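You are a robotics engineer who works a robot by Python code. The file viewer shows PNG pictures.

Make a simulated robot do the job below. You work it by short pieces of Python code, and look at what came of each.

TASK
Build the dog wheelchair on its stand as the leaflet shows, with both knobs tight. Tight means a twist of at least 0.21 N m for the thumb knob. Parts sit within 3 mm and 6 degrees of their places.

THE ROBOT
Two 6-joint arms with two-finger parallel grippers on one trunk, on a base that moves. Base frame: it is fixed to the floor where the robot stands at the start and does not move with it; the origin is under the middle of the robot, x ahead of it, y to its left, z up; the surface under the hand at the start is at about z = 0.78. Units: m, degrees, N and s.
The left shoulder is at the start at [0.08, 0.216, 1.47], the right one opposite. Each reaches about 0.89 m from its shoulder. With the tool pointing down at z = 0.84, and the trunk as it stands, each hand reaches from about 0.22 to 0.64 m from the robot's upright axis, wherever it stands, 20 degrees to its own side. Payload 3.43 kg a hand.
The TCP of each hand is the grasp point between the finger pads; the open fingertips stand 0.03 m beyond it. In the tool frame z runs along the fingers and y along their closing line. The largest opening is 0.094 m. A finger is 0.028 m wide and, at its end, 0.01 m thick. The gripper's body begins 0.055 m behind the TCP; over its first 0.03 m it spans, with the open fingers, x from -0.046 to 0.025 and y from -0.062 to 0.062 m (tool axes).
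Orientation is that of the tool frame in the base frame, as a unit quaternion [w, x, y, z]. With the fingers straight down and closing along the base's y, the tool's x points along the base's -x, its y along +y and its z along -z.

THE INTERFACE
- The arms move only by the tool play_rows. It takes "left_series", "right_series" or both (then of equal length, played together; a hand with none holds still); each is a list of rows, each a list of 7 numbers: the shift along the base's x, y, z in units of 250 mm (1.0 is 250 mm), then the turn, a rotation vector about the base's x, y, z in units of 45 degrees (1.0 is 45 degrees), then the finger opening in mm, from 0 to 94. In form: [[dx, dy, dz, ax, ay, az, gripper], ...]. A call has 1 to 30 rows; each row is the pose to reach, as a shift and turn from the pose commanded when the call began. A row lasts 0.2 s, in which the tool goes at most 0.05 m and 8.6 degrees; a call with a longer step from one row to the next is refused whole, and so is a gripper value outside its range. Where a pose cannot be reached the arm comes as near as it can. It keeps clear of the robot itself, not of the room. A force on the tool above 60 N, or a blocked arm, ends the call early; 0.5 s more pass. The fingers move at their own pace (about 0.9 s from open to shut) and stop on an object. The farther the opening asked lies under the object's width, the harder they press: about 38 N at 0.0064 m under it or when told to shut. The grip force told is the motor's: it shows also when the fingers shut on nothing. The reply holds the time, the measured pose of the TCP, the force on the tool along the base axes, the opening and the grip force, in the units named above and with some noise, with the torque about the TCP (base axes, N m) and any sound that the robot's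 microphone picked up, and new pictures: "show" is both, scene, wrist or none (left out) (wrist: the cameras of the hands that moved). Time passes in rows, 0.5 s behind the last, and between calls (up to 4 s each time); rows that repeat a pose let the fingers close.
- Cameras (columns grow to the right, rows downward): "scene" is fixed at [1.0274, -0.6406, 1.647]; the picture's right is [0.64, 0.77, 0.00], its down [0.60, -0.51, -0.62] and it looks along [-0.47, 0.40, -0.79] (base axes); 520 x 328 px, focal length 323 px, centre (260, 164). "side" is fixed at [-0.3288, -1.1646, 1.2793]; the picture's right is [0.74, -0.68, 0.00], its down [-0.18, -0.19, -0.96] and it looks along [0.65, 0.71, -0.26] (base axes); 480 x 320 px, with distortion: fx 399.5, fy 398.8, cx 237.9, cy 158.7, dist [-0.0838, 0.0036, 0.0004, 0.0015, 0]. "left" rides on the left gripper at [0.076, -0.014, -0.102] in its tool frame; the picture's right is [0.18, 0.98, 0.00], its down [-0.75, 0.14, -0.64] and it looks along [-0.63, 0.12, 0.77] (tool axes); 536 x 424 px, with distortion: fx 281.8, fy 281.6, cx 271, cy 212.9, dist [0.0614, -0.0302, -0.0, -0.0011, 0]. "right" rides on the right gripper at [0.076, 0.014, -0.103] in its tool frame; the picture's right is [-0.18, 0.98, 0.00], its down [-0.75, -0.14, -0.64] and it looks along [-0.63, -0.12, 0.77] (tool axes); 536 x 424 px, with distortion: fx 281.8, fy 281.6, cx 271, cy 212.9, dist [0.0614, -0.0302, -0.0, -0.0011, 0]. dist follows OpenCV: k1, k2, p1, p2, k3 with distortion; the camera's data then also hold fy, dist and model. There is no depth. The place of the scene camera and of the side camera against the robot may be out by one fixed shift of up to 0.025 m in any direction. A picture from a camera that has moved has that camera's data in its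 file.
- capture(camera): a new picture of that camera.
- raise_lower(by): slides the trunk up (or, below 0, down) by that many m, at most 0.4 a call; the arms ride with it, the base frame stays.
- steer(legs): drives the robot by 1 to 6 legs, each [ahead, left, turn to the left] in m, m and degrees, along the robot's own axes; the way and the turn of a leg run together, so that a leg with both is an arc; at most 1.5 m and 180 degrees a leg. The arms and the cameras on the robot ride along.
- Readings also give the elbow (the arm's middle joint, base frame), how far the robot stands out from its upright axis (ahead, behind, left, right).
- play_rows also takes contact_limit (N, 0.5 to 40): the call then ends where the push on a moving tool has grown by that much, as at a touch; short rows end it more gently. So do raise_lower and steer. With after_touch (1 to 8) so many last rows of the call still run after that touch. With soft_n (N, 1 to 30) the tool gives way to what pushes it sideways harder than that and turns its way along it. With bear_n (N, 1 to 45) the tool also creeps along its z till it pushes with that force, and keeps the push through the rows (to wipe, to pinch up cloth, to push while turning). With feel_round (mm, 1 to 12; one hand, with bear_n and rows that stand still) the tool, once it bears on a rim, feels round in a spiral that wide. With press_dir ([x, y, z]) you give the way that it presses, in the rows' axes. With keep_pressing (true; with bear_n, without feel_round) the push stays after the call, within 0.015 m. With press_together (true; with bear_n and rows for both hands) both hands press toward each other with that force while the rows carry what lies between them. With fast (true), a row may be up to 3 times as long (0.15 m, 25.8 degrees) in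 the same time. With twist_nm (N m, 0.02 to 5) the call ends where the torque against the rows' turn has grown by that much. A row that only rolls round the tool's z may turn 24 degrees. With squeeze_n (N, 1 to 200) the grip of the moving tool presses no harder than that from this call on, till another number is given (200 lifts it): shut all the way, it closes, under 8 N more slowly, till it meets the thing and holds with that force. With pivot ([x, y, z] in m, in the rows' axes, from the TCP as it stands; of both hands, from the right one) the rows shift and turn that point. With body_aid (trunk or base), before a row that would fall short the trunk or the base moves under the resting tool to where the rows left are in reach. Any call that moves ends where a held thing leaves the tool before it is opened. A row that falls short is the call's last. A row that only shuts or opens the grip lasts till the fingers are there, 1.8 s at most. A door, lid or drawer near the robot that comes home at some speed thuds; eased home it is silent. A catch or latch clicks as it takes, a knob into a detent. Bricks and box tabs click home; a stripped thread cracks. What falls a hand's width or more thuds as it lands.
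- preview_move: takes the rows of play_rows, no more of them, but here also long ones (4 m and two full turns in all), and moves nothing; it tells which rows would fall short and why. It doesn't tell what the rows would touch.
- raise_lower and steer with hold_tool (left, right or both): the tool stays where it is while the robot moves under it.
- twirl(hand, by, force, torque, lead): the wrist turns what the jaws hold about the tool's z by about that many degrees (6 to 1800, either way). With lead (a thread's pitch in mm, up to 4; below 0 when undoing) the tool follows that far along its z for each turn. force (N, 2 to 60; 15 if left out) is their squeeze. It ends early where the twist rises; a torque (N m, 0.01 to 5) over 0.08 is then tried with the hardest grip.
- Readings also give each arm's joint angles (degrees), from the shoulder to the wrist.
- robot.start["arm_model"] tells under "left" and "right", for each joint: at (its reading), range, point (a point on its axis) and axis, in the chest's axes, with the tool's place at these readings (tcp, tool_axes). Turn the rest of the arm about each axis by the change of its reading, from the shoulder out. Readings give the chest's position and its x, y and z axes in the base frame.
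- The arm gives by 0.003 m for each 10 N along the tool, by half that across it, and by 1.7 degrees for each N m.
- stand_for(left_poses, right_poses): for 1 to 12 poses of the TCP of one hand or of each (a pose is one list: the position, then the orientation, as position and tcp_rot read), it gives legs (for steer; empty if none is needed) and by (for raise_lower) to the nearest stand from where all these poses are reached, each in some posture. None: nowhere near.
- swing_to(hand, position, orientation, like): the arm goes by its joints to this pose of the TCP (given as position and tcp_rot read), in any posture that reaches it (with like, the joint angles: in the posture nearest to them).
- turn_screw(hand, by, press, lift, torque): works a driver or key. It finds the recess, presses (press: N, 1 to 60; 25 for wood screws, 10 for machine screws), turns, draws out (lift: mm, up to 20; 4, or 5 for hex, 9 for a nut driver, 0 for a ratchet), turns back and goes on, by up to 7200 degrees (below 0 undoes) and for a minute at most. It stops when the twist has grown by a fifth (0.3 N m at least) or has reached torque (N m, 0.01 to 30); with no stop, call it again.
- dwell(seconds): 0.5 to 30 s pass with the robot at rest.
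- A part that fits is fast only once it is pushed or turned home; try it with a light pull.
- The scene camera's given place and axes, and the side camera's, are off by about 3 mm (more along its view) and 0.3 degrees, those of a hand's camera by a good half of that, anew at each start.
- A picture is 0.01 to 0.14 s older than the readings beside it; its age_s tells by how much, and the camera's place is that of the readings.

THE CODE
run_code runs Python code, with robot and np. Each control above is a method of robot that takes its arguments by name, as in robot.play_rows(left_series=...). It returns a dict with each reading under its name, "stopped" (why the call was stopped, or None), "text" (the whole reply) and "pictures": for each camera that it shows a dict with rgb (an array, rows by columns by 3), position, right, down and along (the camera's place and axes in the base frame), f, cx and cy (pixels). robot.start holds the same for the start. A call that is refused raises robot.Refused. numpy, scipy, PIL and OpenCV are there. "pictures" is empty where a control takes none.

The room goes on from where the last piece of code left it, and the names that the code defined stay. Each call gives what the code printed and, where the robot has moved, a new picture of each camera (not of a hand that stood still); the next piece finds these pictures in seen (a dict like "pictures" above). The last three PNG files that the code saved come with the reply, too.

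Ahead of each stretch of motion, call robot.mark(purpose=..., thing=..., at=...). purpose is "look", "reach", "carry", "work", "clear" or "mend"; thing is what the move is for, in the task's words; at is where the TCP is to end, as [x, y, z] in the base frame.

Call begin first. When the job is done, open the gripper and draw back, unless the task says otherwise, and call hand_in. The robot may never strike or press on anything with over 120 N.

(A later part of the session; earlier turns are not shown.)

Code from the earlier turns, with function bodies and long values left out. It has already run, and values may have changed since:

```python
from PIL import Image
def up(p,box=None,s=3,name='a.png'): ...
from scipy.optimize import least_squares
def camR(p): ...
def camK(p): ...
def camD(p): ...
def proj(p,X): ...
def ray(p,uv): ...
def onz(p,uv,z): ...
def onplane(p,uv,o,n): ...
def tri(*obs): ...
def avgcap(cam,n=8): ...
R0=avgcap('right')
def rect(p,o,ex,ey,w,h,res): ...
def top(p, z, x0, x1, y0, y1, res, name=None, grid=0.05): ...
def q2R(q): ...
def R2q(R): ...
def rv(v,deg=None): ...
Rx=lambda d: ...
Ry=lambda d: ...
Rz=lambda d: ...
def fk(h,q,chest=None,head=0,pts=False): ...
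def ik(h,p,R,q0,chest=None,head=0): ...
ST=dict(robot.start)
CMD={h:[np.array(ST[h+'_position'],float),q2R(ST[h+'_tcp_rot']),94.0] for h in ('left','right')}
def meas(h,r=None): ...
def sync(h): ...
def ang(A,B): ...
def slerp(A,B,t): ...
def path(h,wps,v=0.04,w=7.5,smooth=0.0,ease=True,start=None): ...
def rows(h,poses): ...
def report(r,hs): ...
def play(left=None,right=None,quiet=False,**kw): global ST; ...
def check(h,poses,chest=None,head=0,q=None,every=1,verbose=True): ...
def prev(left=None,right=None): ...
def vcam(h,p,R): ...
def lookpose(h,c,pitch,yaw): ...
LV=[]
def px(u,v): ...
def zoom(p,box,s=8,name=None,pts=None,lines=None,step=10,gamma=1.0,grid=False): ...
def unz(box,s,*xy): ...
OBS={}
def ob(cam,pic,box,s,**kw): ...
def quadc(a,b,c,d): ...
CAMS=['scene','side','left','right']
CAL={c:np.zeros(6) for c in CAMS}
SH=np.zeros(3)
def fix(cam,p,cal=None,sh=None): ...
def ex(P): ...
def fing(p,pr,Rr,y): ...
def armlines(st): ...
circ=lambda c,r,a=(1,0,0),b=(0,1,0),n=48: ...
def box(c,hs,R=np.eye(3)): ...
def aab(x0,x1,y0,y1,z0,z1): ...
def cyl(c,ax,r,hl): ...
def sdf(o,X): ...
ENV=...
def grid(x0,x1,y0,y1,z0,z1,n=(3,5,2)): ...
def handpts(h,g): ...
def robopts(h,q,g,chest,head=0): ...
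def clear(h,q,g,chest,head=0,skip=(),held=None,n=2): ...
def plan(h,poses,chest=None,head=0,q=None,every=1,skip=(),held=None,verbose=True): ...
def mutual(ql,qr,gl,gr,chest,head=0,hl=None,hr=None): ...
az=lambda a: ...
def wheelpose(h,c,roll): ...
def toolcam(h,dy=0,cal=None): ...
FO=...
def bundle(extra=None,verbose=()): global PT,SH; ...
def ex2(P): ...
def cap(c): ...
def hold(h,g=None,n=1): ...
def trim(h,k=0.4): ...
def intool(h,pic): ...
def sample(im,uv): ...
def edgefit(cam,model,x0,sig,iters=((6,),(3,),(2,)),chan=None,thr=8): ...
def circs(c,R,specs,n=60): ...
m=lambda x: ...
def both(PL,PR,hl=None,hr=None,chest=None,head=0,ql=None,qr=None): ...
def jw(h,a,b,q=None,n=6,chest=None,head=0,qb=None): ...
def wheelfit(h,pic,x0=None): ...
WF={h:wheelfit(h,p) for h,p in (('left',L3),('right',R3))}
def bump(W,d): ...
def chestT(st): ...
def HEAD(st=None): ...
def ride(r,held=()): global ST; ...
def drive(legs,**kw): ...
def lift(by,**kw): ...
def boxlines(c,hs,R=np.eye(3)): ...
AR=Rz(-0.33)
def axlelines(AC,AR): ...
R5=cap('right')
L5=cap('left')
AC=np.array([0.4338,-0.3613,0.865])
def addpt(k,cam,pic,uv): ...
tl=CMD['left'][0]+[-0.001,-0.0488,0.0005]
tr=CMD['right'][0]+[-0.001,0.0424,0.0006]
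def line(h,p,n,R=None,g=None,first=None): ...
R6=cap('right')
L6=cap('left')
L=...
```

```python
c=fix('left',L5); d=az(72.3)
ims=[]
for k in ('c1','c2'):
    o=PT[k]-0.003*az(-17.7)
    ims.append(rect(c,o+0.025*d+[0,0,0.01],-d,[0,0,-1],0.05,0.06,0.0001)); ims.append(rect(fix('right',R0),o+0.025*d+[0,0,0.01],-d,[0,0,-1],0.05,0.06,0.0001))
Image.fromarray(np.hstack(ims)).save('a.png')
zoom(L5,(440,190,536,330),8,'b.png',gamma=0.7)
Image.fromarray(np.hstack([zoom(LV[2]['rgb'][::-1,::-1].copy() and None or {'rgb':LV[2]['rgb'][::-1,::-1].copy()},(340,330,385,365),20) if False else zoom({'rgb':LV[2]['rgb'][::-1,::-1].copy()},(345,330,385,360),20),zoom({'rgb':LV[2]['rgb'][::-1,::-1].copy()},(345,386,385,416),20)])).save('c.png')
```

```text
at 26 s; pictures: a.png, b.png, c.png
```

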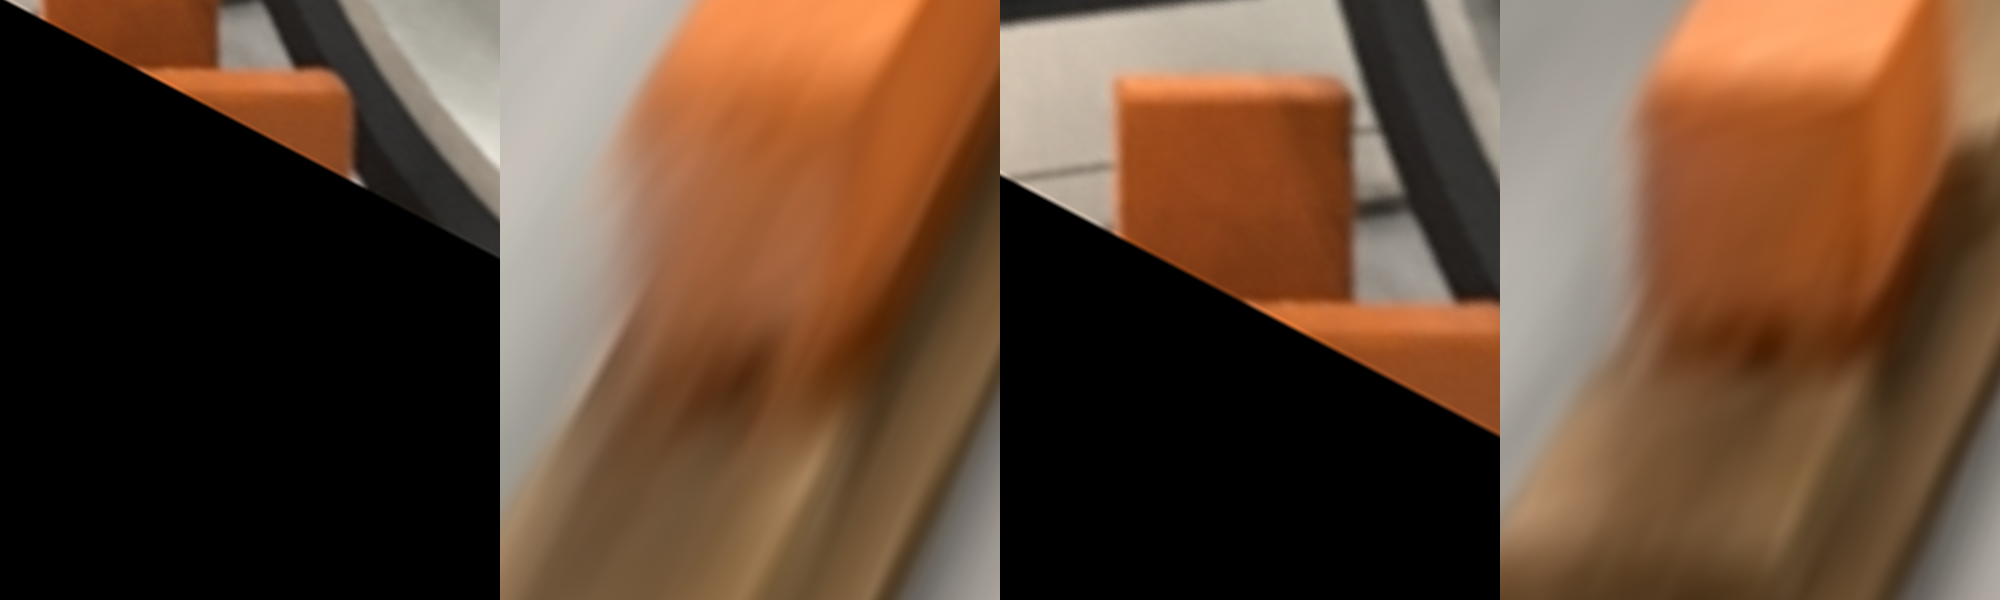

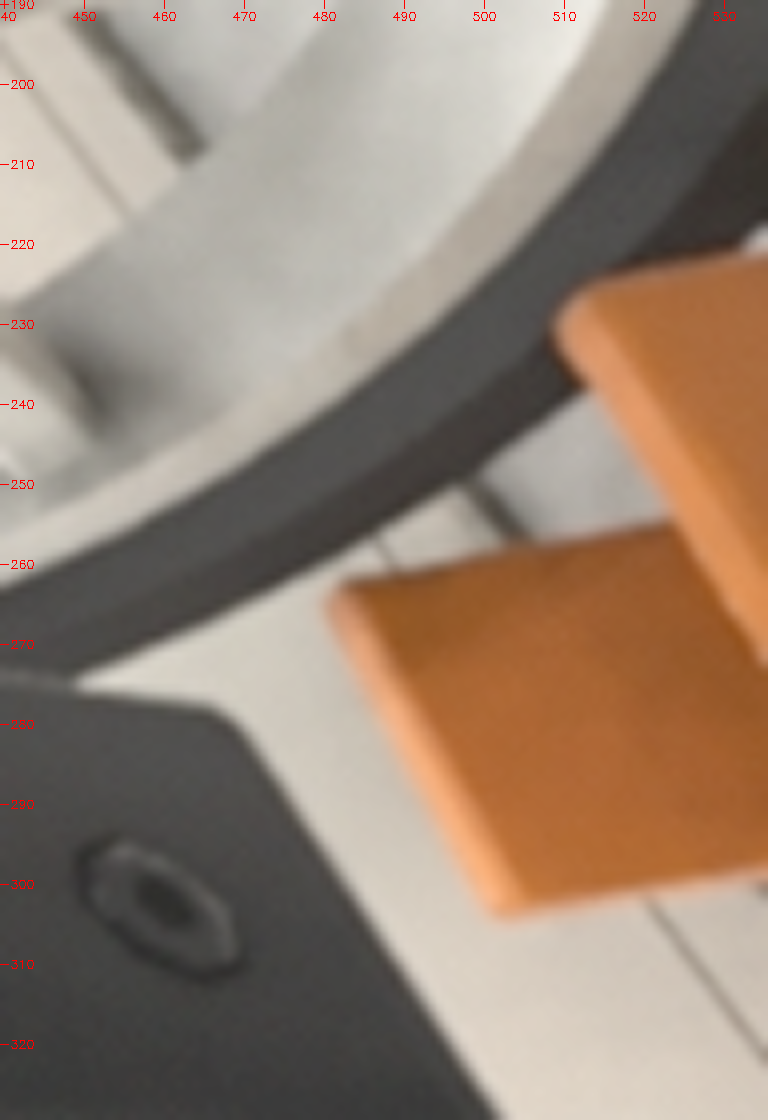

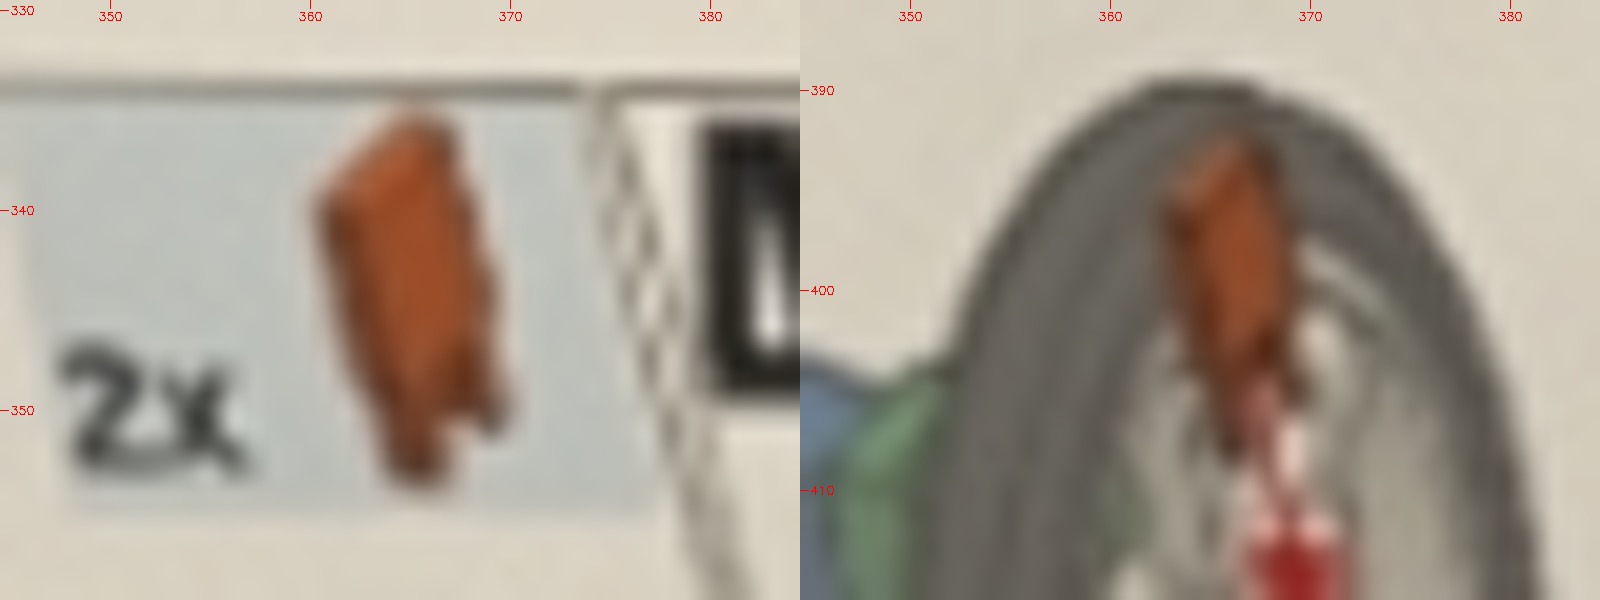

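```python
ob('right',R6,(100,0),5,gIN=(461,585),gON=(388,712),gIF=(572,770),gOF=(522,905))
ob('right',R0,(50,0),7,gIF=(698,1049),gONb=(417,763)); ob('right',R0,(260,0),7,rONb=(586,452),rINb=(286,520))
ob('right',R6,(0,0),1,tR=(135.8,224),shR=(147.5,203.3)); ob('left',L6,(0,0),1,tL=(409.5,229),shL=(398.3,207.8))
ob('left',L6,(250,0),5,rINb=(680,597))
ob('right',R5,(0,0),1,gON=(192.7,111),gONb=(152.5,128.2)); ob('left',L5,(0,0),1,rONb=(379,110.5))
ob('left',L5,(280,50),7,sLF=(1250,748),rOF=(412,783))
ob('left',L5,(440,190),8,c2=(420,752))
ob('right',R0,(260,0),7,shL=(912,560)); ob('left',L5,(325,100),11,shL=(1290-770,622))
PN={}
def fix(cam,p,cal=None,sh=None,pn=None):
    d=CAL[cam] if cal is None else cal; sh=SH if sh is None else sh
    if pn is None: pn=PN.get(id(p),(None,np.zeros(6)))[1]
    d=d+pn
    R=camR(p); o=dict(p); o['position']=p['position']+R@d[:3]+(sh if cam in('scene','side') else 0)
    M=R@rv(d[3:]); o['right'],o['down'],o['along']=M.T; return o
def bundle(extra=None,verbose=()):
    global SH,PT
    names=[k for k,v in OBS.items() if len(v)>1]
    X0=[PT[k] if k in PT else tri(*[(fix(c,p),uv) for c,p,uv in OBS[k]])[0] for k in names]
    pics={}
    for j,k in enumerate(names):
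        for c,p,uv in OBS[k]: pics.setdefault(id(p),[c,p,[],[]]); pics[id(p)][2].append(j); pics[id(p)][3].append(uv)
    hp=[i for i,v in pics.items() if v[0] in('left','right')]; n0=27+6*len(hp)
    TC={h:vcam(h,np.zeros(3),np.eye(3)) for h in FO}
    def f(x):
        cal={c:x[6*i:6*i+6] for i,c in enumerate(CAMS)}; sh=x[24:27]; pn=dict(zip(hp,x[27:n0].reshape(-1,6))); X=x[n0:].reshape(-1,3); r=[]
        for i,(c,p,js,uvs) in pics.items(): r+=list(((proj(fix(c,p,cal[c],sh,pn.get(i,np.zeros(6))),X[js])-np.array(uvs))/(0.45 if c in('scene','side') else 0.6)).ravel())
        for c in CAMS:
            k=1 if c in('scene','side') else 0.55
            r+=list(cal[c][:3]/(np.array([.002,.002,.004])*k))+list(cal[c][3:]/np.radians(0.22*k))
        r+=list(sh/0.012)+list((x[27:n0].reshape(-1,6)/np.r_[[0.0006]*3,[np.radians(0.15)]*3]).ravel())
        for h in FO:
            r+=list(((proj(fix(h,TC[h],cal[h],None,np.zeros(6)),[[sx*0.0137,s*(w/2+0.0009),0.0302] for s,sx,w,uv in FO[h]])-np.array([o[3] for o in FO[h]]))/1.3).ravel())
        if extra: r+=list(extra(dict(zip(names,X))))
        return np.array(r)
    s=least_squares(f,np.r_[np.concatenate([CAL[c] for c in CAMS]),SH,np.concatenate([PN.get(i,(None,np.zeros(6)))[1] for i in hp]),np.ravel(X0)],x_scale=1e-3,loss='soft_l1',f_scale=2,max_nfev=12)
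    for i,c in enumerate(CAMS): CAL[c]=s.x[6*i:6*i+6]
    for i,v in zip(hp,s.x[27:n0].reshape(-1,6)): PN[i]=(pics[i][1],v)
    SH=s.x[24:27]; PT=dict(zip(names,s.x[n0:].reshape(-1,3)))
    print('shift',SH*1000,{c:(np.round(CAL[c][:3]*1000,1).tolist(),np.round(np.degrees(CAL[c][3:]),2).tolist()) for c in CAMS})
    for k in verbose: print(k,PT[k],[(c,np.round(proj(fix(c,p),PT[k])[0]-uv,1).tolist()) for c,p,uv in OBS[k]])
def ex3(P):
    return ex(P)+[(P['hubA'][2]-P['hub2'][2])/0.0003,(P['shL'][2]-P['tL'][2])/0.0003,(P['shL'][0]-P['tL'][0])/0.0003,(P['tL'][1]+P['tR'][1]-P['gH'][1]-P['rH'][1])/0.001]
bundle(ex3,['hubA','hub2','gH','rH','gON','rOF','gONb','rONb','tL','shL','tR','bRN','sLF','BL','c1','c2'])
print([(np.round(v[1][:3]*1000,1).tolist(),np.round(np.degrees(v[1][3:]),2).tolist()) for v in PN.values()])
```

```text
shift [ -0.1896  -1.2685 -10.5834] {'scene': ([-0.2, -0.5, 1.3], [-0.1, -0.06, -0.12]), 'side': ([0.6, 0.3, 1.0], [-0.1, 0.04, -0.09]), 'left': ([-0.8, 1.1, 0.4], [0.01, -0.03, -0.02]), 'right': ([-0.3, 0.9, -0.4], [0.0, -0.0, -0.01])}
hubA [0.4395 0.0075 0.804 ] [('right', [0.0, 0.0]), ('scene', [-0.1, 0.1])]
hub2 [0.672  0.1641 0.804 ] [('left', [-0.1, -0.1]), ('scene', [-0.2, 0.0]), ('left', [0.1, 0.1])]
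gH [ 0.4341 -0.4464  0.8821] [('right', [-0.1, -0.0]), ('scene', [0.2, 0.2]), ('side', [0.0, 0.3])]
rH [ 0.4348 -0.2762  0.8821] [('right', [-0.0, 0.0]), ('scene', [-0.1, 0.2]), ('side', [0.0, 0.4])]
gON [ 0.4196 -0.4635  0.8818] [('right', [-0.2, -0.2]), ('scene', [0.0, -0.5]), ('right', [0.1, -0.1]), ('right', [0.1, 0.4])]
rOF [ 0.449  -0.2588  0.8822] [('right', [0.5, 0.3]), ('scene', [-0.1, 0.7]), ('right', [-0.7, 0.2]), ('left', [0.1, -0.3])]
gONb [ 0.4197 -0.4631  0.8494] [('right', [0.1, 0.6]), ('right', [-0.3, -0.3])]
rONb [ 0.4203 -0.2593  0.8499] [('right', [0.2, 0.3]), ('left', [-0.0, -0.3])]
tL [ 0.4337 -0.2132  0.8646] [('right', [0.1, -0.6]), ('scene', [-0.8, 0.1]), ('side', [0.0, -0.2]), ('left', [-0.0, 0.1])]
shL [ 0.4335 -0.2276  0.8645] [('left', [0.2, 0.3]), ('right', [-1.0, -0.6]), ('left', [-0.6, 1.0])]
tR [ 0.4328 -0.5098  0.865 ] [('right', [0.3, 0.5]), ('scene', [-0.1, -0.0]), ('side', [-0.1, 0.1]), ('right', [-0.3, -0.1])]
bRN [ 0.3646 -0.4599  0.7862] [('right', [-0.0, -0.1]), ('side', [0.1, -0.4])]
sLF [ 0.4894 -0.2773  0.7895] [('right', [-0.7, -0.2]), ('scene', [0.4, -0.3]), ('left', [0.3, 0.2])]
BL [ 0.5472 -0.0357  0.7842] [('right', [0.0, 0.1]), ('side', [-0.0, -0.2]), ('right', [-0.4, 0.0])]
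c1 [ 0.4524 -0.154   0.8221] [('right', [0.1, 0.1]), ('scene', [-0.2, 0.1]), ('side', [0.0, 0.5])]
c2 [ 0.4982 -0.1679  0.8219] [('right', [0.8, 0.5]), ('scene', [0.0, 0.3]), ('left', [0.0, -0.4])]
[([-0.1, 0.1, -0.1], [-0.05, 0.12, -0.07]), ([0.0, -0.2, -0.3], [0.04, 0.01, 0.02]), ([-0.2, 0.1, -0.1], [-0.01, -0.06, -0.0]), ([-0.1, -0.1, -0.1], [0.06, -0.09, 0.05]), ([-0.4, -0.1, 0.3], [0.02, -0.06, -0.04]), ([0.4, 0.9, -0.2], [-0.11, 0.08, 0.05]), ([-0.0, -0.2, -0.0], [0.1, -0.03, -0.01]), ([-0.1, 0.4, 0.0], [-0.09, 0.0, -0.05]), ([-0.1, -0.3, 0.2], [0.06, -0.07, -0.0]), ([0.0, -0.2, -0.2], [0.07, -0.03, 0.0]), ([-0.2, 0.2, 0.1], [-0.05, -0.04, -0.02]), ([0.4, 0.0, 0.2], [-0.01, 0.14, 0.0])]
at 26 s; pictures: none, as the robot has not moved
```

```python
ZT=0.78
def clipgrip(top_,a,t=30,past=0.0055,dn=0.012):
    n=az(a); Z=np.array([0,0,1.]); s,c=np.sin(np.radians(t)),np.cos(np.radians(t))
    z=-s*n-c*Z; x=c*n-s*Z; R=np.c_[x,np.cross(z,x),z]
    return np.array(top_)-past*n-dn*Z-R@[-0.014,0,0.03],R
ENV['wheelL']=cyl([0.4345,-0.2405,0.865],[0,1,0],0.075,0.012); ENV['wheelR']=cyl([0.4335,-0.4825,0.865],[0,1,0],0.075,0.012)
ENV['table']=aab(0.29,0.82,-1.2,0.25,0.74,ZT)
for k in('c1','c2'): ENV['clip'+k[1]]=box([PT[k][0],PT[k][1],0.802],[0.003,0.011,0.020],Rz(-17.7))
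def handpts(h,g):
    w=g/2000; s=1 if h=='right' else -1
    F=[grid(-.014,.014,a*w,a*(w+t),z,z,(3,2,1)) for a in(1,-1) for z,t in((0.03,0.01),(0.015,0.012),(0.0,0.015),(-0.02,0.02),(-0.04,0.022),(-0.055,0.022))]
    B=[grid(-.025,.025,-.062,.062,-.11,-.055,(3,7,3)),grid(-.046,-.046,-.04,.04,-.11,-.055,(1,4,3)),grid(.062,.10,s*.014-.016,s*.014+.016,-.135,-.095,(2,2,2))]
    return np.vstack(F),np.vstack(B)
g1=clipgrip(PT['c1'],162.3); pre1=(g1[0]-0.05*g1[1][:,2],g1[1],34)
a=(CMD['left'][0]+[0,0.04,0],CMD['left'][1],30)
PL=path('left',[a]+bump(jw('left',a,pre1),[0,0.0,0.01]),smooth=1.2,v=0.03,start=[CMD['left'][0],CMD['left'][1],30])
q=plan('left',PL,every=2); q=plan('left',[(g1[0],g1[1],34)],q=q)
f1=clipgrip([0.4342,-0.2245,0.894],90); plan('left',[(f1[0]+[0,0.01,0.03],f1[1],22),(*f1,22)],q=q)
g2=clipgrip(PT['c2'],162.3); f2=clipgrip([0.4335,-0.4985,0.894],-90)
q=plan('right',[(g2[0]-0.05*g2[1][:,2],g2[1],34),(*g2,34),(*f2,22)],q=[-40,20,0,60,0,-70,0])
```

```text
l 0 [ 0.403 -0.207  0.92 ] [  19   16   59   85 -108  -47]  [(-9, 'wheelL', 'finger'), (26, 'axle', 'finger')]
l 2 [ 0.4   -0.195  0.901] [  21   15   63   76 -107  -45]  [(-1, 'wheelL', 'finger'), (14, 'stubL', 'finger')]
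l 4 [ 0.396 -0.205  0.875] [  18   10   73   64 -102  -40]  [(-11, 'wheelL', 'finger'), (11, 'stubL', 'finger')]
l 6 [ 0.395 -0.201  0.855] [ 15   6  82  52 -96 -36]  [(-12, 'wheelL', 'finger'), (24, 'axle', 'finger')]
l 8 [ 0.398 -0.188  0.845] [ 13   3  91  39 -90 -32]  [(-1, 'wheelL', 'finger'), (23, 'table', 'finger')]
l 10 [ 0.402 -0.168  0.849] [ 10  -1 100  27 -84 -29]  [(13, 'clip1', 'finger'), (22, 'wheelL', 'finger')]
l 12 [ 0.407 -0.145  0.868] [  7  -5 108  15 -77 -25]  [(30, 'clip1', 'finger'), (31, 'wheelL', 'body')]
l 13 [ 0.408 -0.14   0.872] [  6  -6 109  12 -75 -24]  [(33, 'wheelL', 'body'), (36, 'clip1', 'finger')]
l 0 [ 0.432 -0.147  0.829] [  5  -3  98  12 -67 -24]  [(6, 'clip1', 'finger'), (16, 'table', 'finger')]
l 0 [ 0.434 -0.193  0.931] [   7   15   94   32 -110  -86]  [(8, 'wheelL', 'finger'), (34, 'stubL', 'finger')]
l 1 [ 0.434 -0.203  0.901] [   6   14   90   31 -105  -88]  [(-2, 'wheelL', 'finger'), (8, 'stubL', 'finger')]
r 0 [ 0.454 -0.154  0.872] [-52  42  39 -29 -72  76]  [(17, 'wheelL', 'body'), (18, 'clip1', 'finger')]
r 1 [ 0.478 -0.161  0.829] [-49  51  13 -33 -54  84] ERR 9 [(2, 'clip2', 'finger'), (4, 'wheelL', 'body')]
r 2 [ 0.434 -0.52   0.901] [   7   56    2   33  -91 -113] ERR 97 [(-1, 'wheelR', 'finger'), (19, 'stubR', 'finger')]
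at 26 s; pictures: none, as the robot has not moved
```

```python
a=(CMD['left'][0]+[0,0.045,0],CMD['left'][1],30)
PL=path('left',[a,(pre1[0]+[0,0.0,0.015],slerp(a[1],pre1[1],0.75),34),pre1],smooth=0.8,v=0.025,start=[CMD['left'][0],CMD['left'][1],30])
out=check('left',PL,verbose=False); print(max(o[1] for o in out),[clear('left',o[0],32,np.array(ST['chest position']),n=1)[0] for o in out])
assert max(o[1] for o in out)<1
robot.mark(purpose='clear',thing='left wheel',at=a[0].tolist())
r=play(left=hold('left',29))
robot.mark(purpose='reach',thing='first clip',at=g1[0].tolist())
r=play(left=PL); trim('left')
L7=cap('left')
def cliplines(top_,a): return boxlines(np.array(top_)-[0,0,0.019],np.array([0.003,0.011,0.019]),Rz(a))
zoom(fix('left',L7),(170,40,370,240),6,'a.png',lines=cliplines(PT['c1'],162.3)+cliplines(PT['c2'],162.3))
```

```text
1.7374599187932556e-11 [(-12, 'wheelL', 'finger'), (10, 'wheelL', 'finger'), (20, 'wheelL', 'finger'), (22, 'wheelL', 'finger'), (24, 'wheelL', 'finger'), (27, 'wheelL', 'finger'), (31, 'wheelL', 'finger'), (35, 'wheelL', 'finger'), (37, 'stubL', 'finger'), (35, 'stubL', 'finger'), (35, 'stubL', 'finger'), (36, 'stubL', 'finger'), (37, 'clip1', 'finger'), (33, 'wheelL', 'body')]
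left p [ 0.4011 -0.2248  0.9169] err [-1.6  0.4 -2.8] ang 0.0 F [-0.1, 0.1, -0.1] T [0.02, 0.0, -0.01] w 0.0291 gf 0.0 q [16.8, 14.5, 0.0, 60.0, 85.7, -106.3, -46.3]
t 27.2 chest [-0.0839, -0.36, 1.3789] stopped: None ["left joints allow a turn about the tool's z of: [120.0, -210.0]"]
left p [ 0.4067 -0.1389  0.8717] err [-1.3  0.9 -0.7] ang 0.4 F [-1.1, 0.5, -0.3] T [0.01, -0.01, -0.02] w 0.0339 gf 0.0 q [6.5, -6.1, 0.0, 109.0, 12.5, -75.6, -24.4]
t 30.6 chest [-0.0836, -0.3598, 1.3789] stopped: None ["left joints allow a turn about the tool's z of: [140.0, -190.0]"]
at 31 s; pictures: scene, left, side, a.png
```

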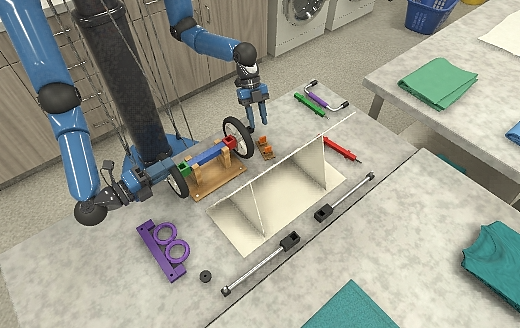

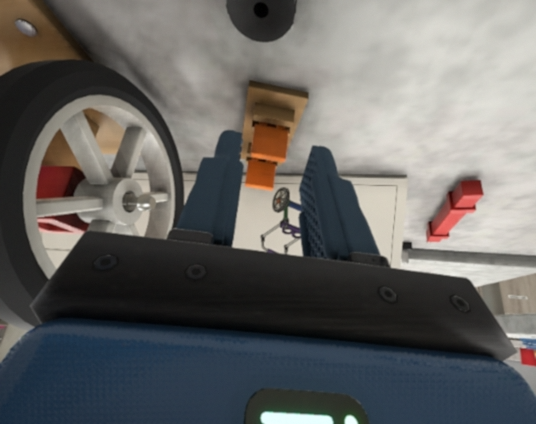

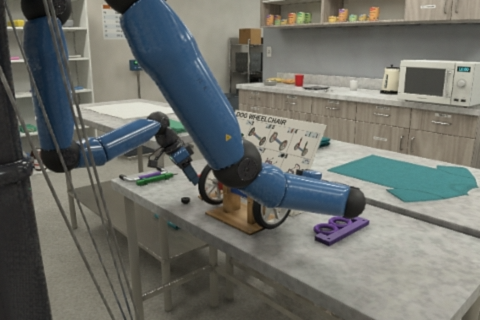

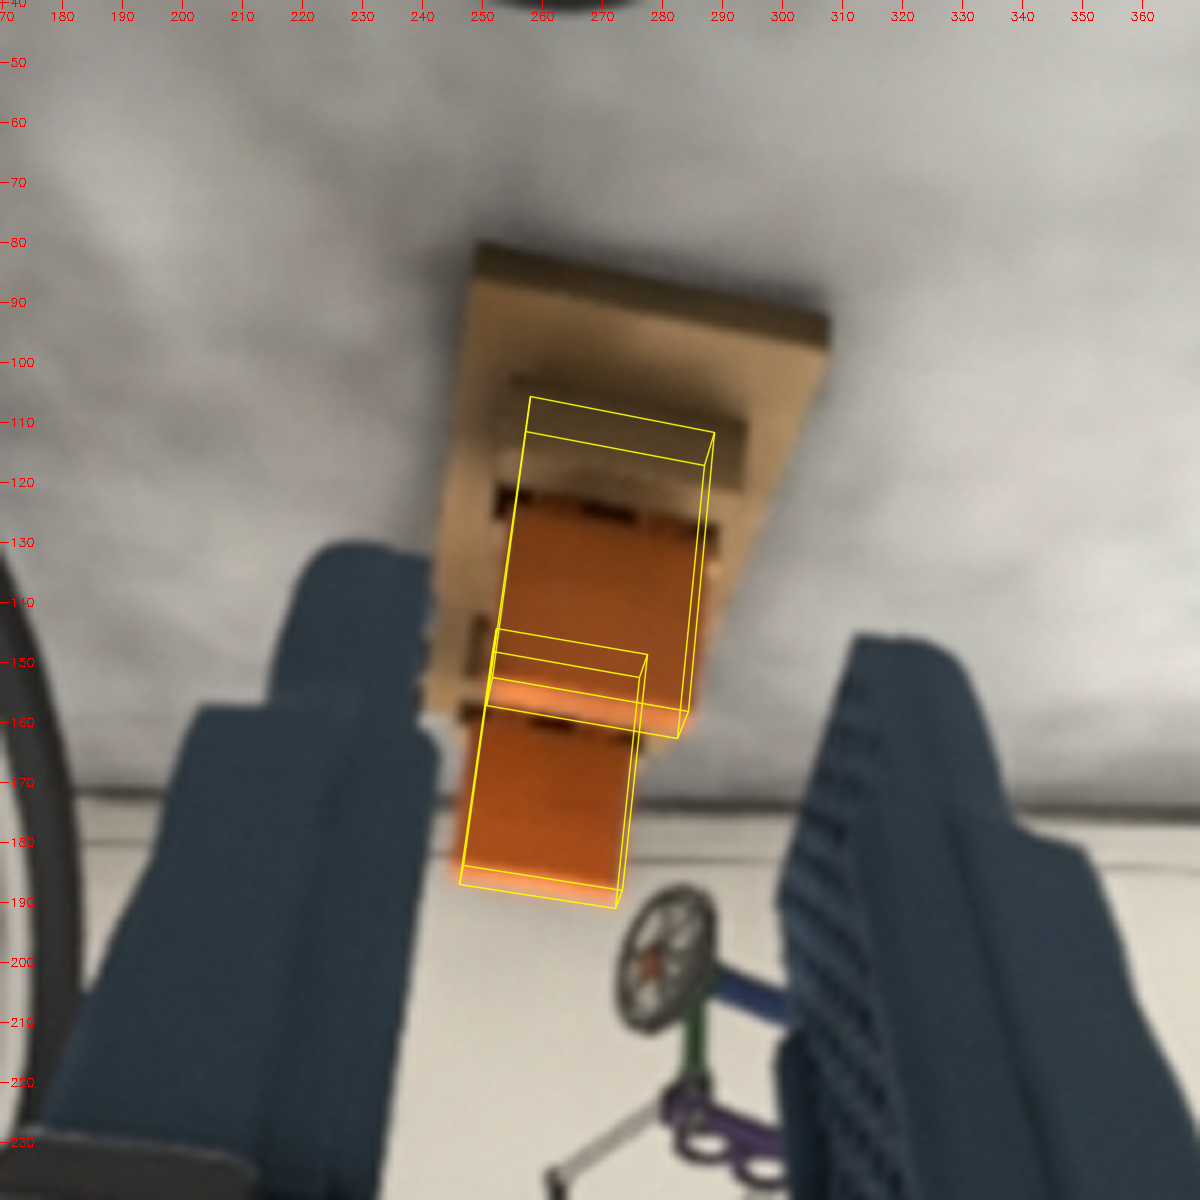

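```python
def stublines(s,AC=np.array([0.4342,-0.3614,0.865]),AR=Rz(-0.3)):
    return [circ(AC+AR@[0,s*y,0],r_,(1,0,0),(0,0,1),24) for y,r_ in((0.1335,0.0142),(0.134,0.005),(0.1405,0.005),(0.1483,0.003))]
zoom(fix('left',L7),(85,160,185,240),12,'a.png',lines=stublines(1))
g1=(g1[0]+0.0004*az(72.3),g1[1])
r=play(left=path('left',[(g1[0],g1[1],33)],v=0.0125,ease=False),contact_limit=4); trim('left')
if not r['stopped']:
    L8a=cap('left'); r=play(left=hold('left',0)); L8=cap('left')
    Image.fromarray(np.hstack([zoom(fix('left',p),(220,90,330,240),7,lines=cliplines(PT['c1'],162.3)) for p in (L8a,L8)])).save('b.png')
```

```text
left p [ 0.4318 -0.1447  0.8272] err [-0.1  2.3 -1.9] ang 0.4 F [-0.4, 0.3, 0.0] T [-0.04, 0.03, -0.02] w 0.0339 gf 0.1 q [4.8, -2.7, 0.0, 97.7, 12.3, -67.7, -24.5]
t 33.0 chest [-0.0836, -0.3599, 1.3789] stopped: None ["left joints allow a turn about the tool's z of: [140.0, -190.0]"]
left p [ 0.4314 -0.145   0.8277] err [-0.5  1.1 -0.6] ang 0.2 F [-0.3, -0.6, 0.9] T [0.0, -0.06, 0.0] w 0.0228 gf 37.6 q [4.8, -2.8, 0.0, 97.8, 12.3, -67.7, -24.5]
t 34.2 chest [-0.0837, -0.3599, 1.3789] stopped: None ["left joints allow a turn about the tool's z of: [140.0, -190.0]"]
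at 34 s; pictures: scene, left, side, a.png, b.png
```

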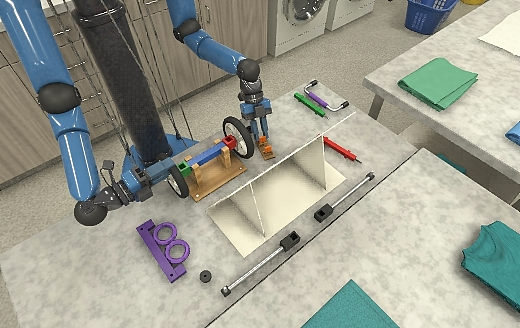

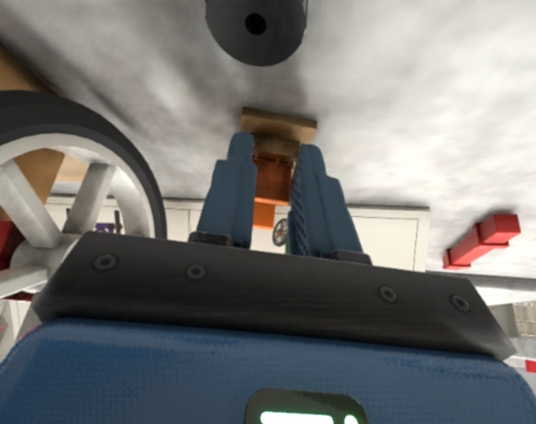

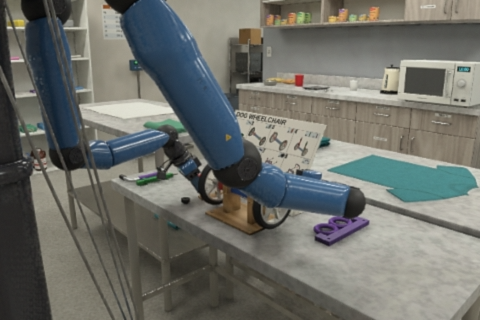

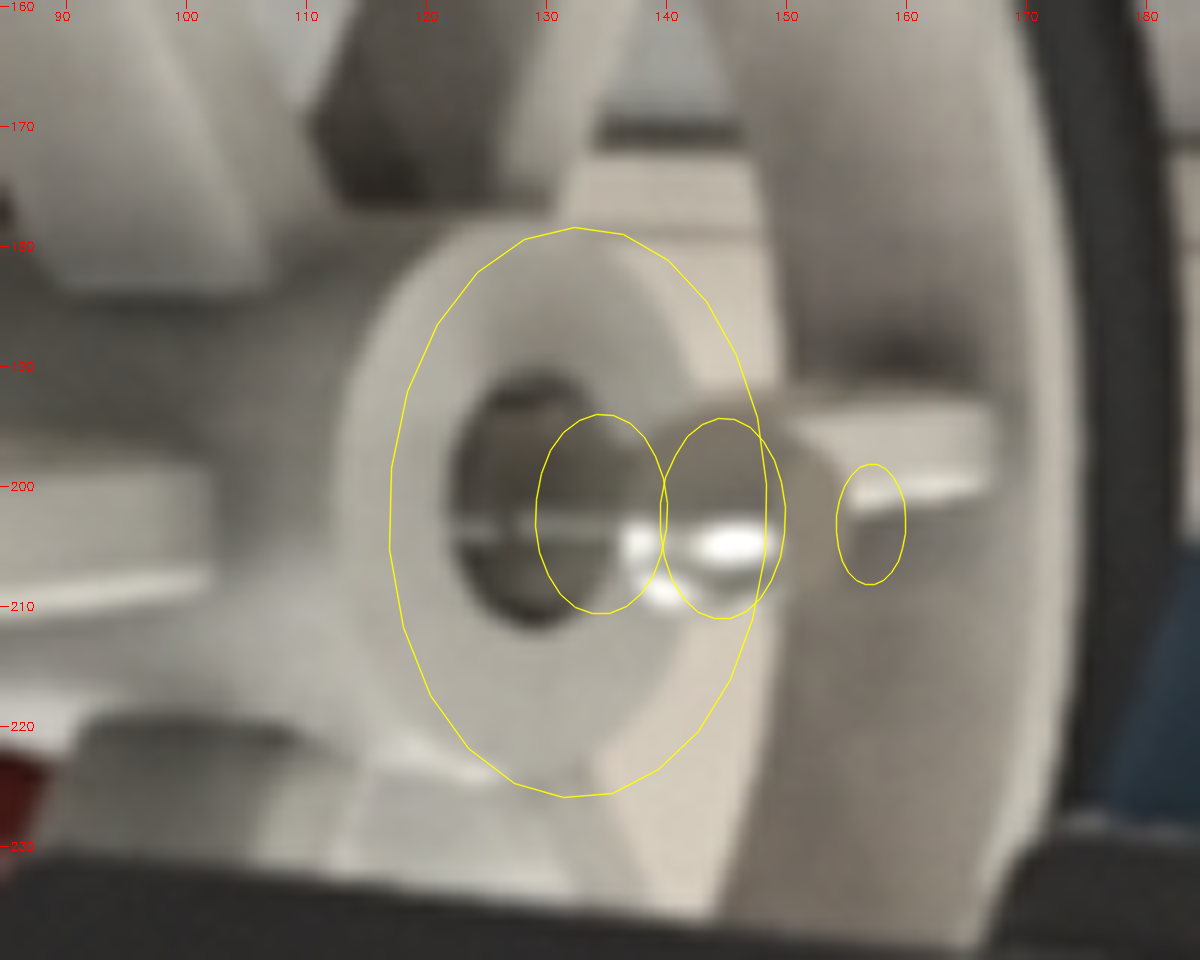

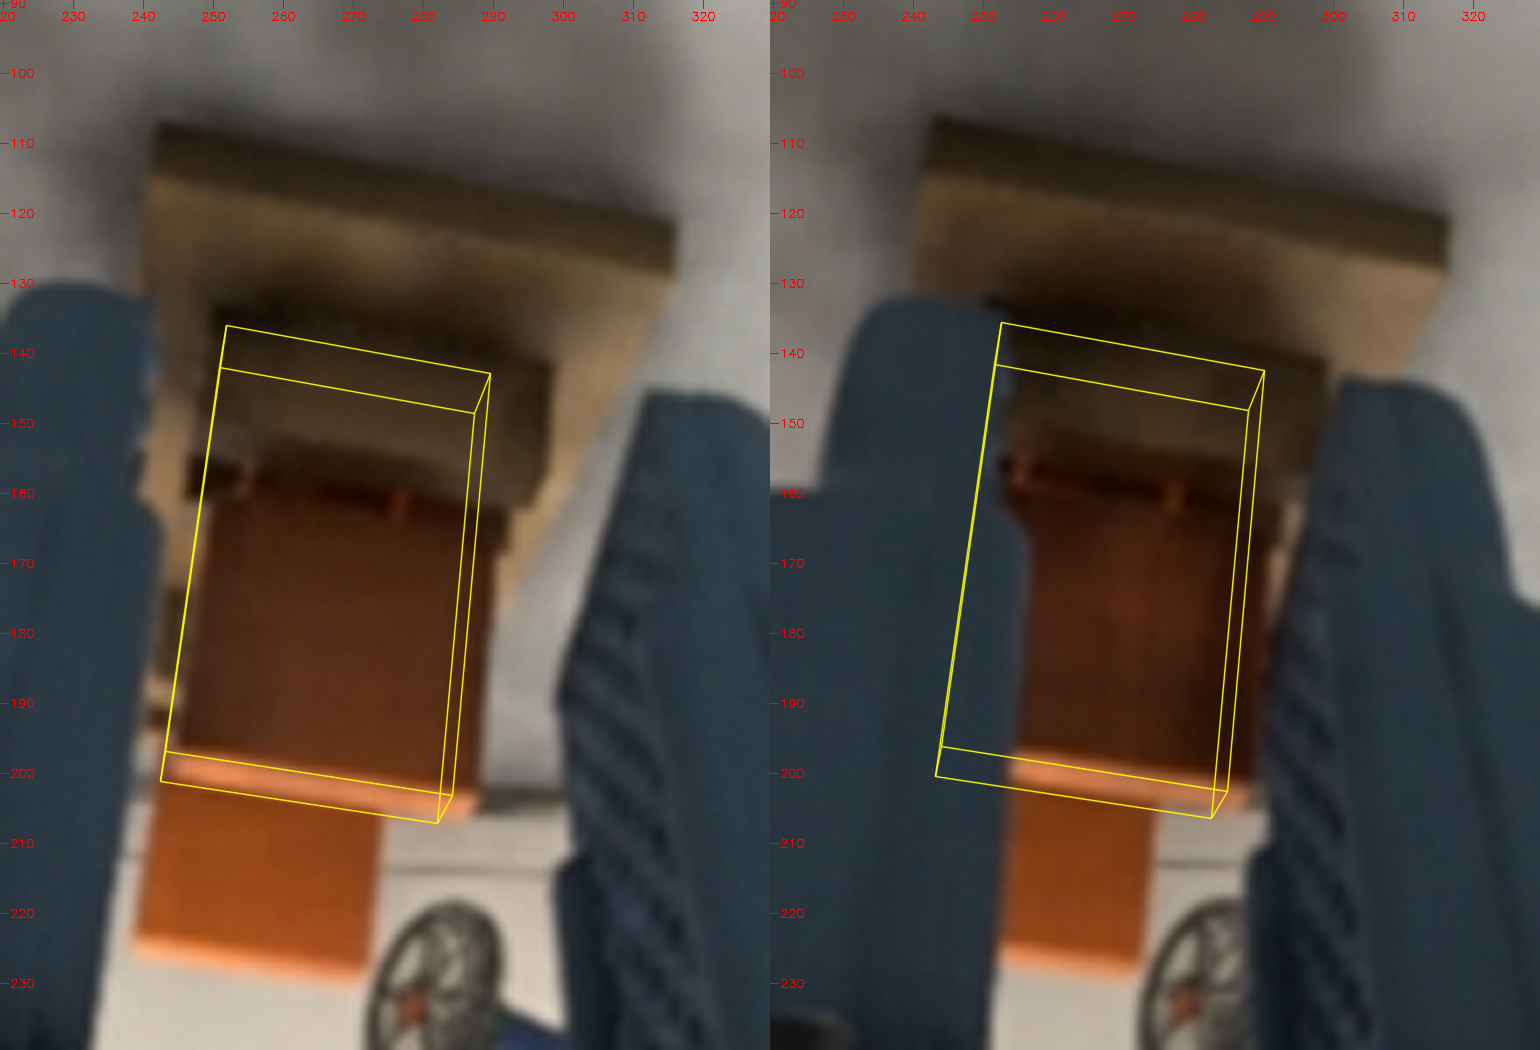

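```python
trim('left')
def rel(h,p,R): return CMD[h][1].T@(np.array(p)-CMD[h][0]),CMD[h][1].T@R
def place(T,p,R):
    Rt=R@T[1].T; return np.array(p)-Rt@T[0],Rt
TC1=rel('left',PT['c1']+0.0008*az(72.3),Rz(162.3)); print(TC1)
TC1=(np.array([TC1[0][0],0,TC1[0][2]]),TC1[1])
pi=place(TC1,[0.4345,-0.2255,0.917],Rz(89.7))
p0=CMD['left'][0]
PL=path('left',[(p0+[0,0,0.03],None),(p0+[0,-0.005,0.07],slerp(CMD['left'][1],pi[1],0.4)),(pi[0]+[0,0.012,0.004],pi[1]),pi],v=0.022,smooth=1)
out=check('left',PL,verbose=False); print(max(o[1] for o in out),[clear('left',o[0],23,np.array(ST['chest position']),n=1,skip=('clip1',))[0] for o in out])
assert max(o[1] for o in out)<1
robot.mark(purpose='carry',thing='first clip',at=place(TC1,[0.4345,-0.227,0.894],Rz(89.7))[0].tolist())
r=play(left=PL); trim('left')
L9=cap('left')
zoom(fix('left',L9),(210,80,330,220),9,'a.png',lines=stublines(1,np.array([0.4342,-0.364,0.865]))+cliplines(CMD['left'][0]+CMD['left'][1]@TC1[0],89.7),gamma=0.7)
```

```text
(array([-0.0163, -0.0008,  0.0163]), array([[ 0.8672,  0.0029, -0.498 ],
       [ 0.0013, -1.    , -0.0036],
       [-0.498 ,  0.0025, -0.8672]]))
1.0093011410451538e-08 [(26, 'wheelL', 'body'), (26, 'wheelL', 'body'), (28, 'wheelL', 'body'), (31, 'stubL', 'finger'), (28, 'stubL', 'finger'), (26, 'stubL', 'finger'), (25, 'stubL', 'finger'), (25, 'stubL', 'finger'), (23, 'wheelL', 'finger'), (18, 'wheelL', 'finger'), (13, 'wheelL', 'finger'), (6, 'wheelL', 'finger'), (-2, 'wheelL', 'finger')]
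left p [ 0.4341 -0.2037  0.9229] err [-0.5 -0.4 -0.1] ang 0.3 F [0.0, 0.0, 0.2] T [0.01, 0.0, -0.01] w 0.0228 gf 37.5 q [5.2, 14.4, 0.0, 93.5, 31.4, -108.3, -85.6]
t 37.3 chest [-0.0837, -0.3599, 1.3789] stopped: None ["left joints allow a turn about the tool's z of: [80.0, -250.0]"]
at 37 s; pictures: scene, left, side, a.png
```

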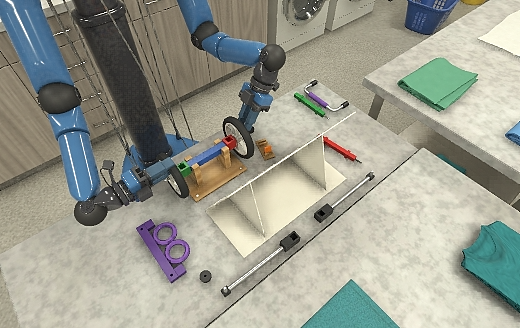

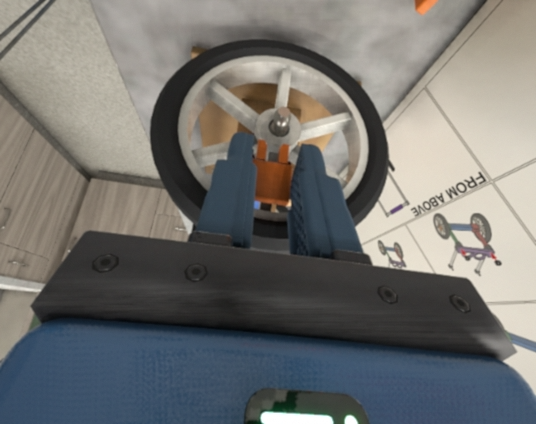

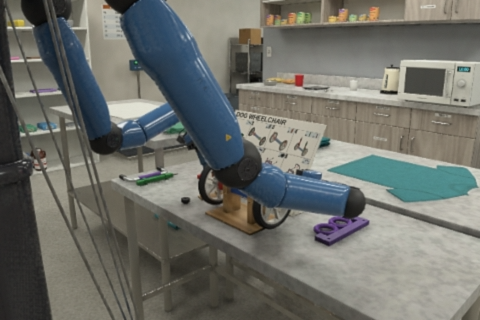

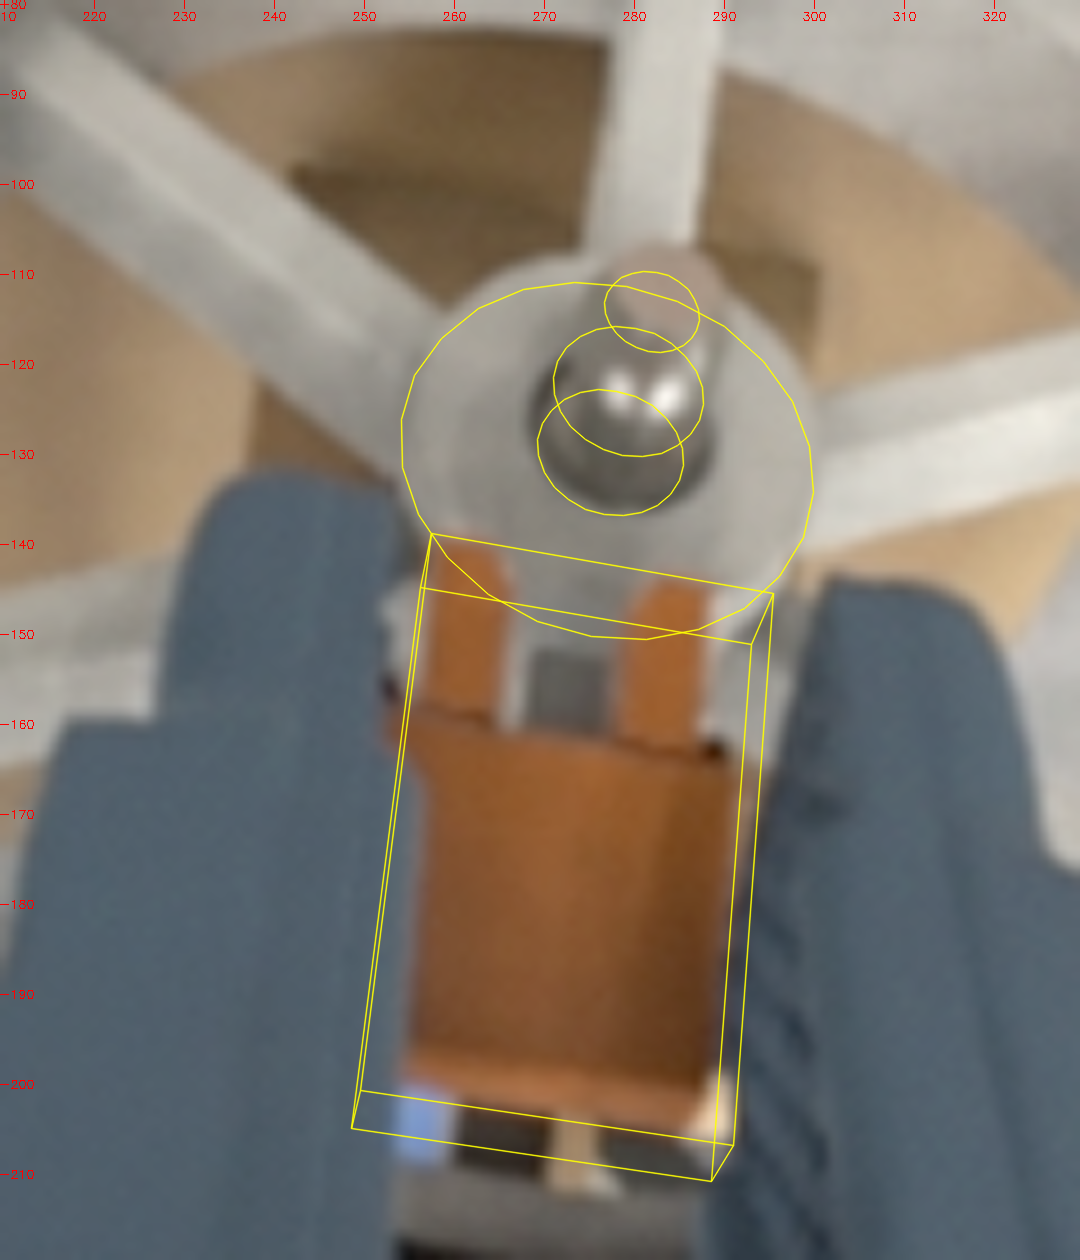

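```python
def mountfit(h,pic,c0,ax0):
    """wheel's outer hub face centre and axis (pointing into the wheel) in the tool frame"""
    z=np.array(ax0,float); x=np.cross([0,1,0],z); x/=np.linalg.norm(x); B=np.c_[x,np.cross(z,x),z]
    m=lambda v:circs(v[:3],B@rv([v[3],v[4],0]),[(0.0592,0.003,1),(0.0141,0,0)],n=90)
    v,info=edgefit(intool(h,pic),m,[*c0,0,0],[.005,.005,.005,.03,.03],iters=((6,),(3,),(2,),(1.5,)))
    return v[:3],(B@rv([v[3],v[4],0]))[:,2],info
P,R=CMD['left'][:2]
c,axv,info=mountfit('left',L9,R.T@(np.array([0.4345,-0.2295,0.865])-P),R.T@[0,-1,0]); print(info,'hub',P+R@c,'axis',R@axv)
T=intool('left',L9)
clipc=P+R@TC1[0]; print('clip top',clipc)
for nm,uv in {'notch':(271.3,161.3),'legtips':(272.8,141),'topfront':(270.5,198.6)}.items():
    X=onplane(T,[uv],TC1[0]+0.003*TC1[1][:,0],TC1[1][:,0]); print(nm,P+R@X)
# the clip in the tool frame, from the picture in the holder
pts=np.array([PT['h1'],PT['h2'],PT['c1'],PT['c2']]); uv=np.array(unz((220,90),7,(150,173),(676,281),(325,789),(250,963)))
c8=fix('left',L8a); print(proj(c8,pts)-uv)
```

```text
(117, 180, 0.06) hub [ 0.4372 -0.23    0.8648] axis [-0.0056 -1.      0.0009]
clip top [ 0.4343 -0.2257  0.917 ]
notch [ 0.4342 -0.2227  0.8936]
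legtips [ 0.4338 -0.2227  0.8805]
topfront [ 0.4358 -0.2227  0.9158]
[[-0.5844 -2.3763]
 [-0.1784 -3.2359]
 [-2.9187 -0.1601]
 [-0.5086  0.3654]]
at 37 s; pictures: none, as the robot has not moved
```

```python
robot.mark(purpose='work',thing='first clip',at=(CMD['left'][0]+[0.003,-0.001,-0.0255]).tolist())
p0=CMD['left'][0].copy(); R_=CMD['left'][1].copy()
rowsL=[(p0+d,R_,0) for d in (np.array([0.0015,0.0003,-0.003]),np.array([0.003,0.0003,-0.006]))]+[(p0+[0.003,-0.0007*i,-0.006],R_,0) for i in range(1,9)]
r=play(left=rowsL,contact_limit=2)
print(CMD['left'][0]-p0)
L10=cap('left'); c,axv,info=mountfit('left',L10,R_.T@(np.array([0.4372,-0.230,0.8648])-CMD['left'][0]),R_.T@[0,-1,0]); print(info,'hub rel clip top',R_@(c-TC1[0]))
zoom(L10,(210,80,330,220),9,'a.png',gamma=0.7)
```

```text
left p [ 0.4364 -0.2042  0.9154] err [-1.   4.8 -1.6] ang 0.2 F [-0.9, -0.3, 0.1] T [0.01, 0.01, -0.02] w 0.0228 gf 37.8 q [5.1, 14.8, 0.0, 92.0, 31.2, -107.2, -86.2]
t 39.1 chest [-0.0836, -0.3599, 1.3789] stopped: stopped in row 7 (left hand): the force on the tool changed by as much as was asked; the commanded pose now lies on the row's line, as far along as the tool got ["left joints allow a turn about the tool's z of: [80.0, -250.0]", "stopped in row 7 (left hand): the force on the tool changed by as much as was asked; the commanded pose now lies on the row's line, as far along as the tool got"]
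[ 0.002  -0.0008 -0.0076]
(120, 180, 0.08) hub rel clip top [-0.0006 -0.0043 -0.0463]
at 39 s; pictures: scene, left, side, a.png
```

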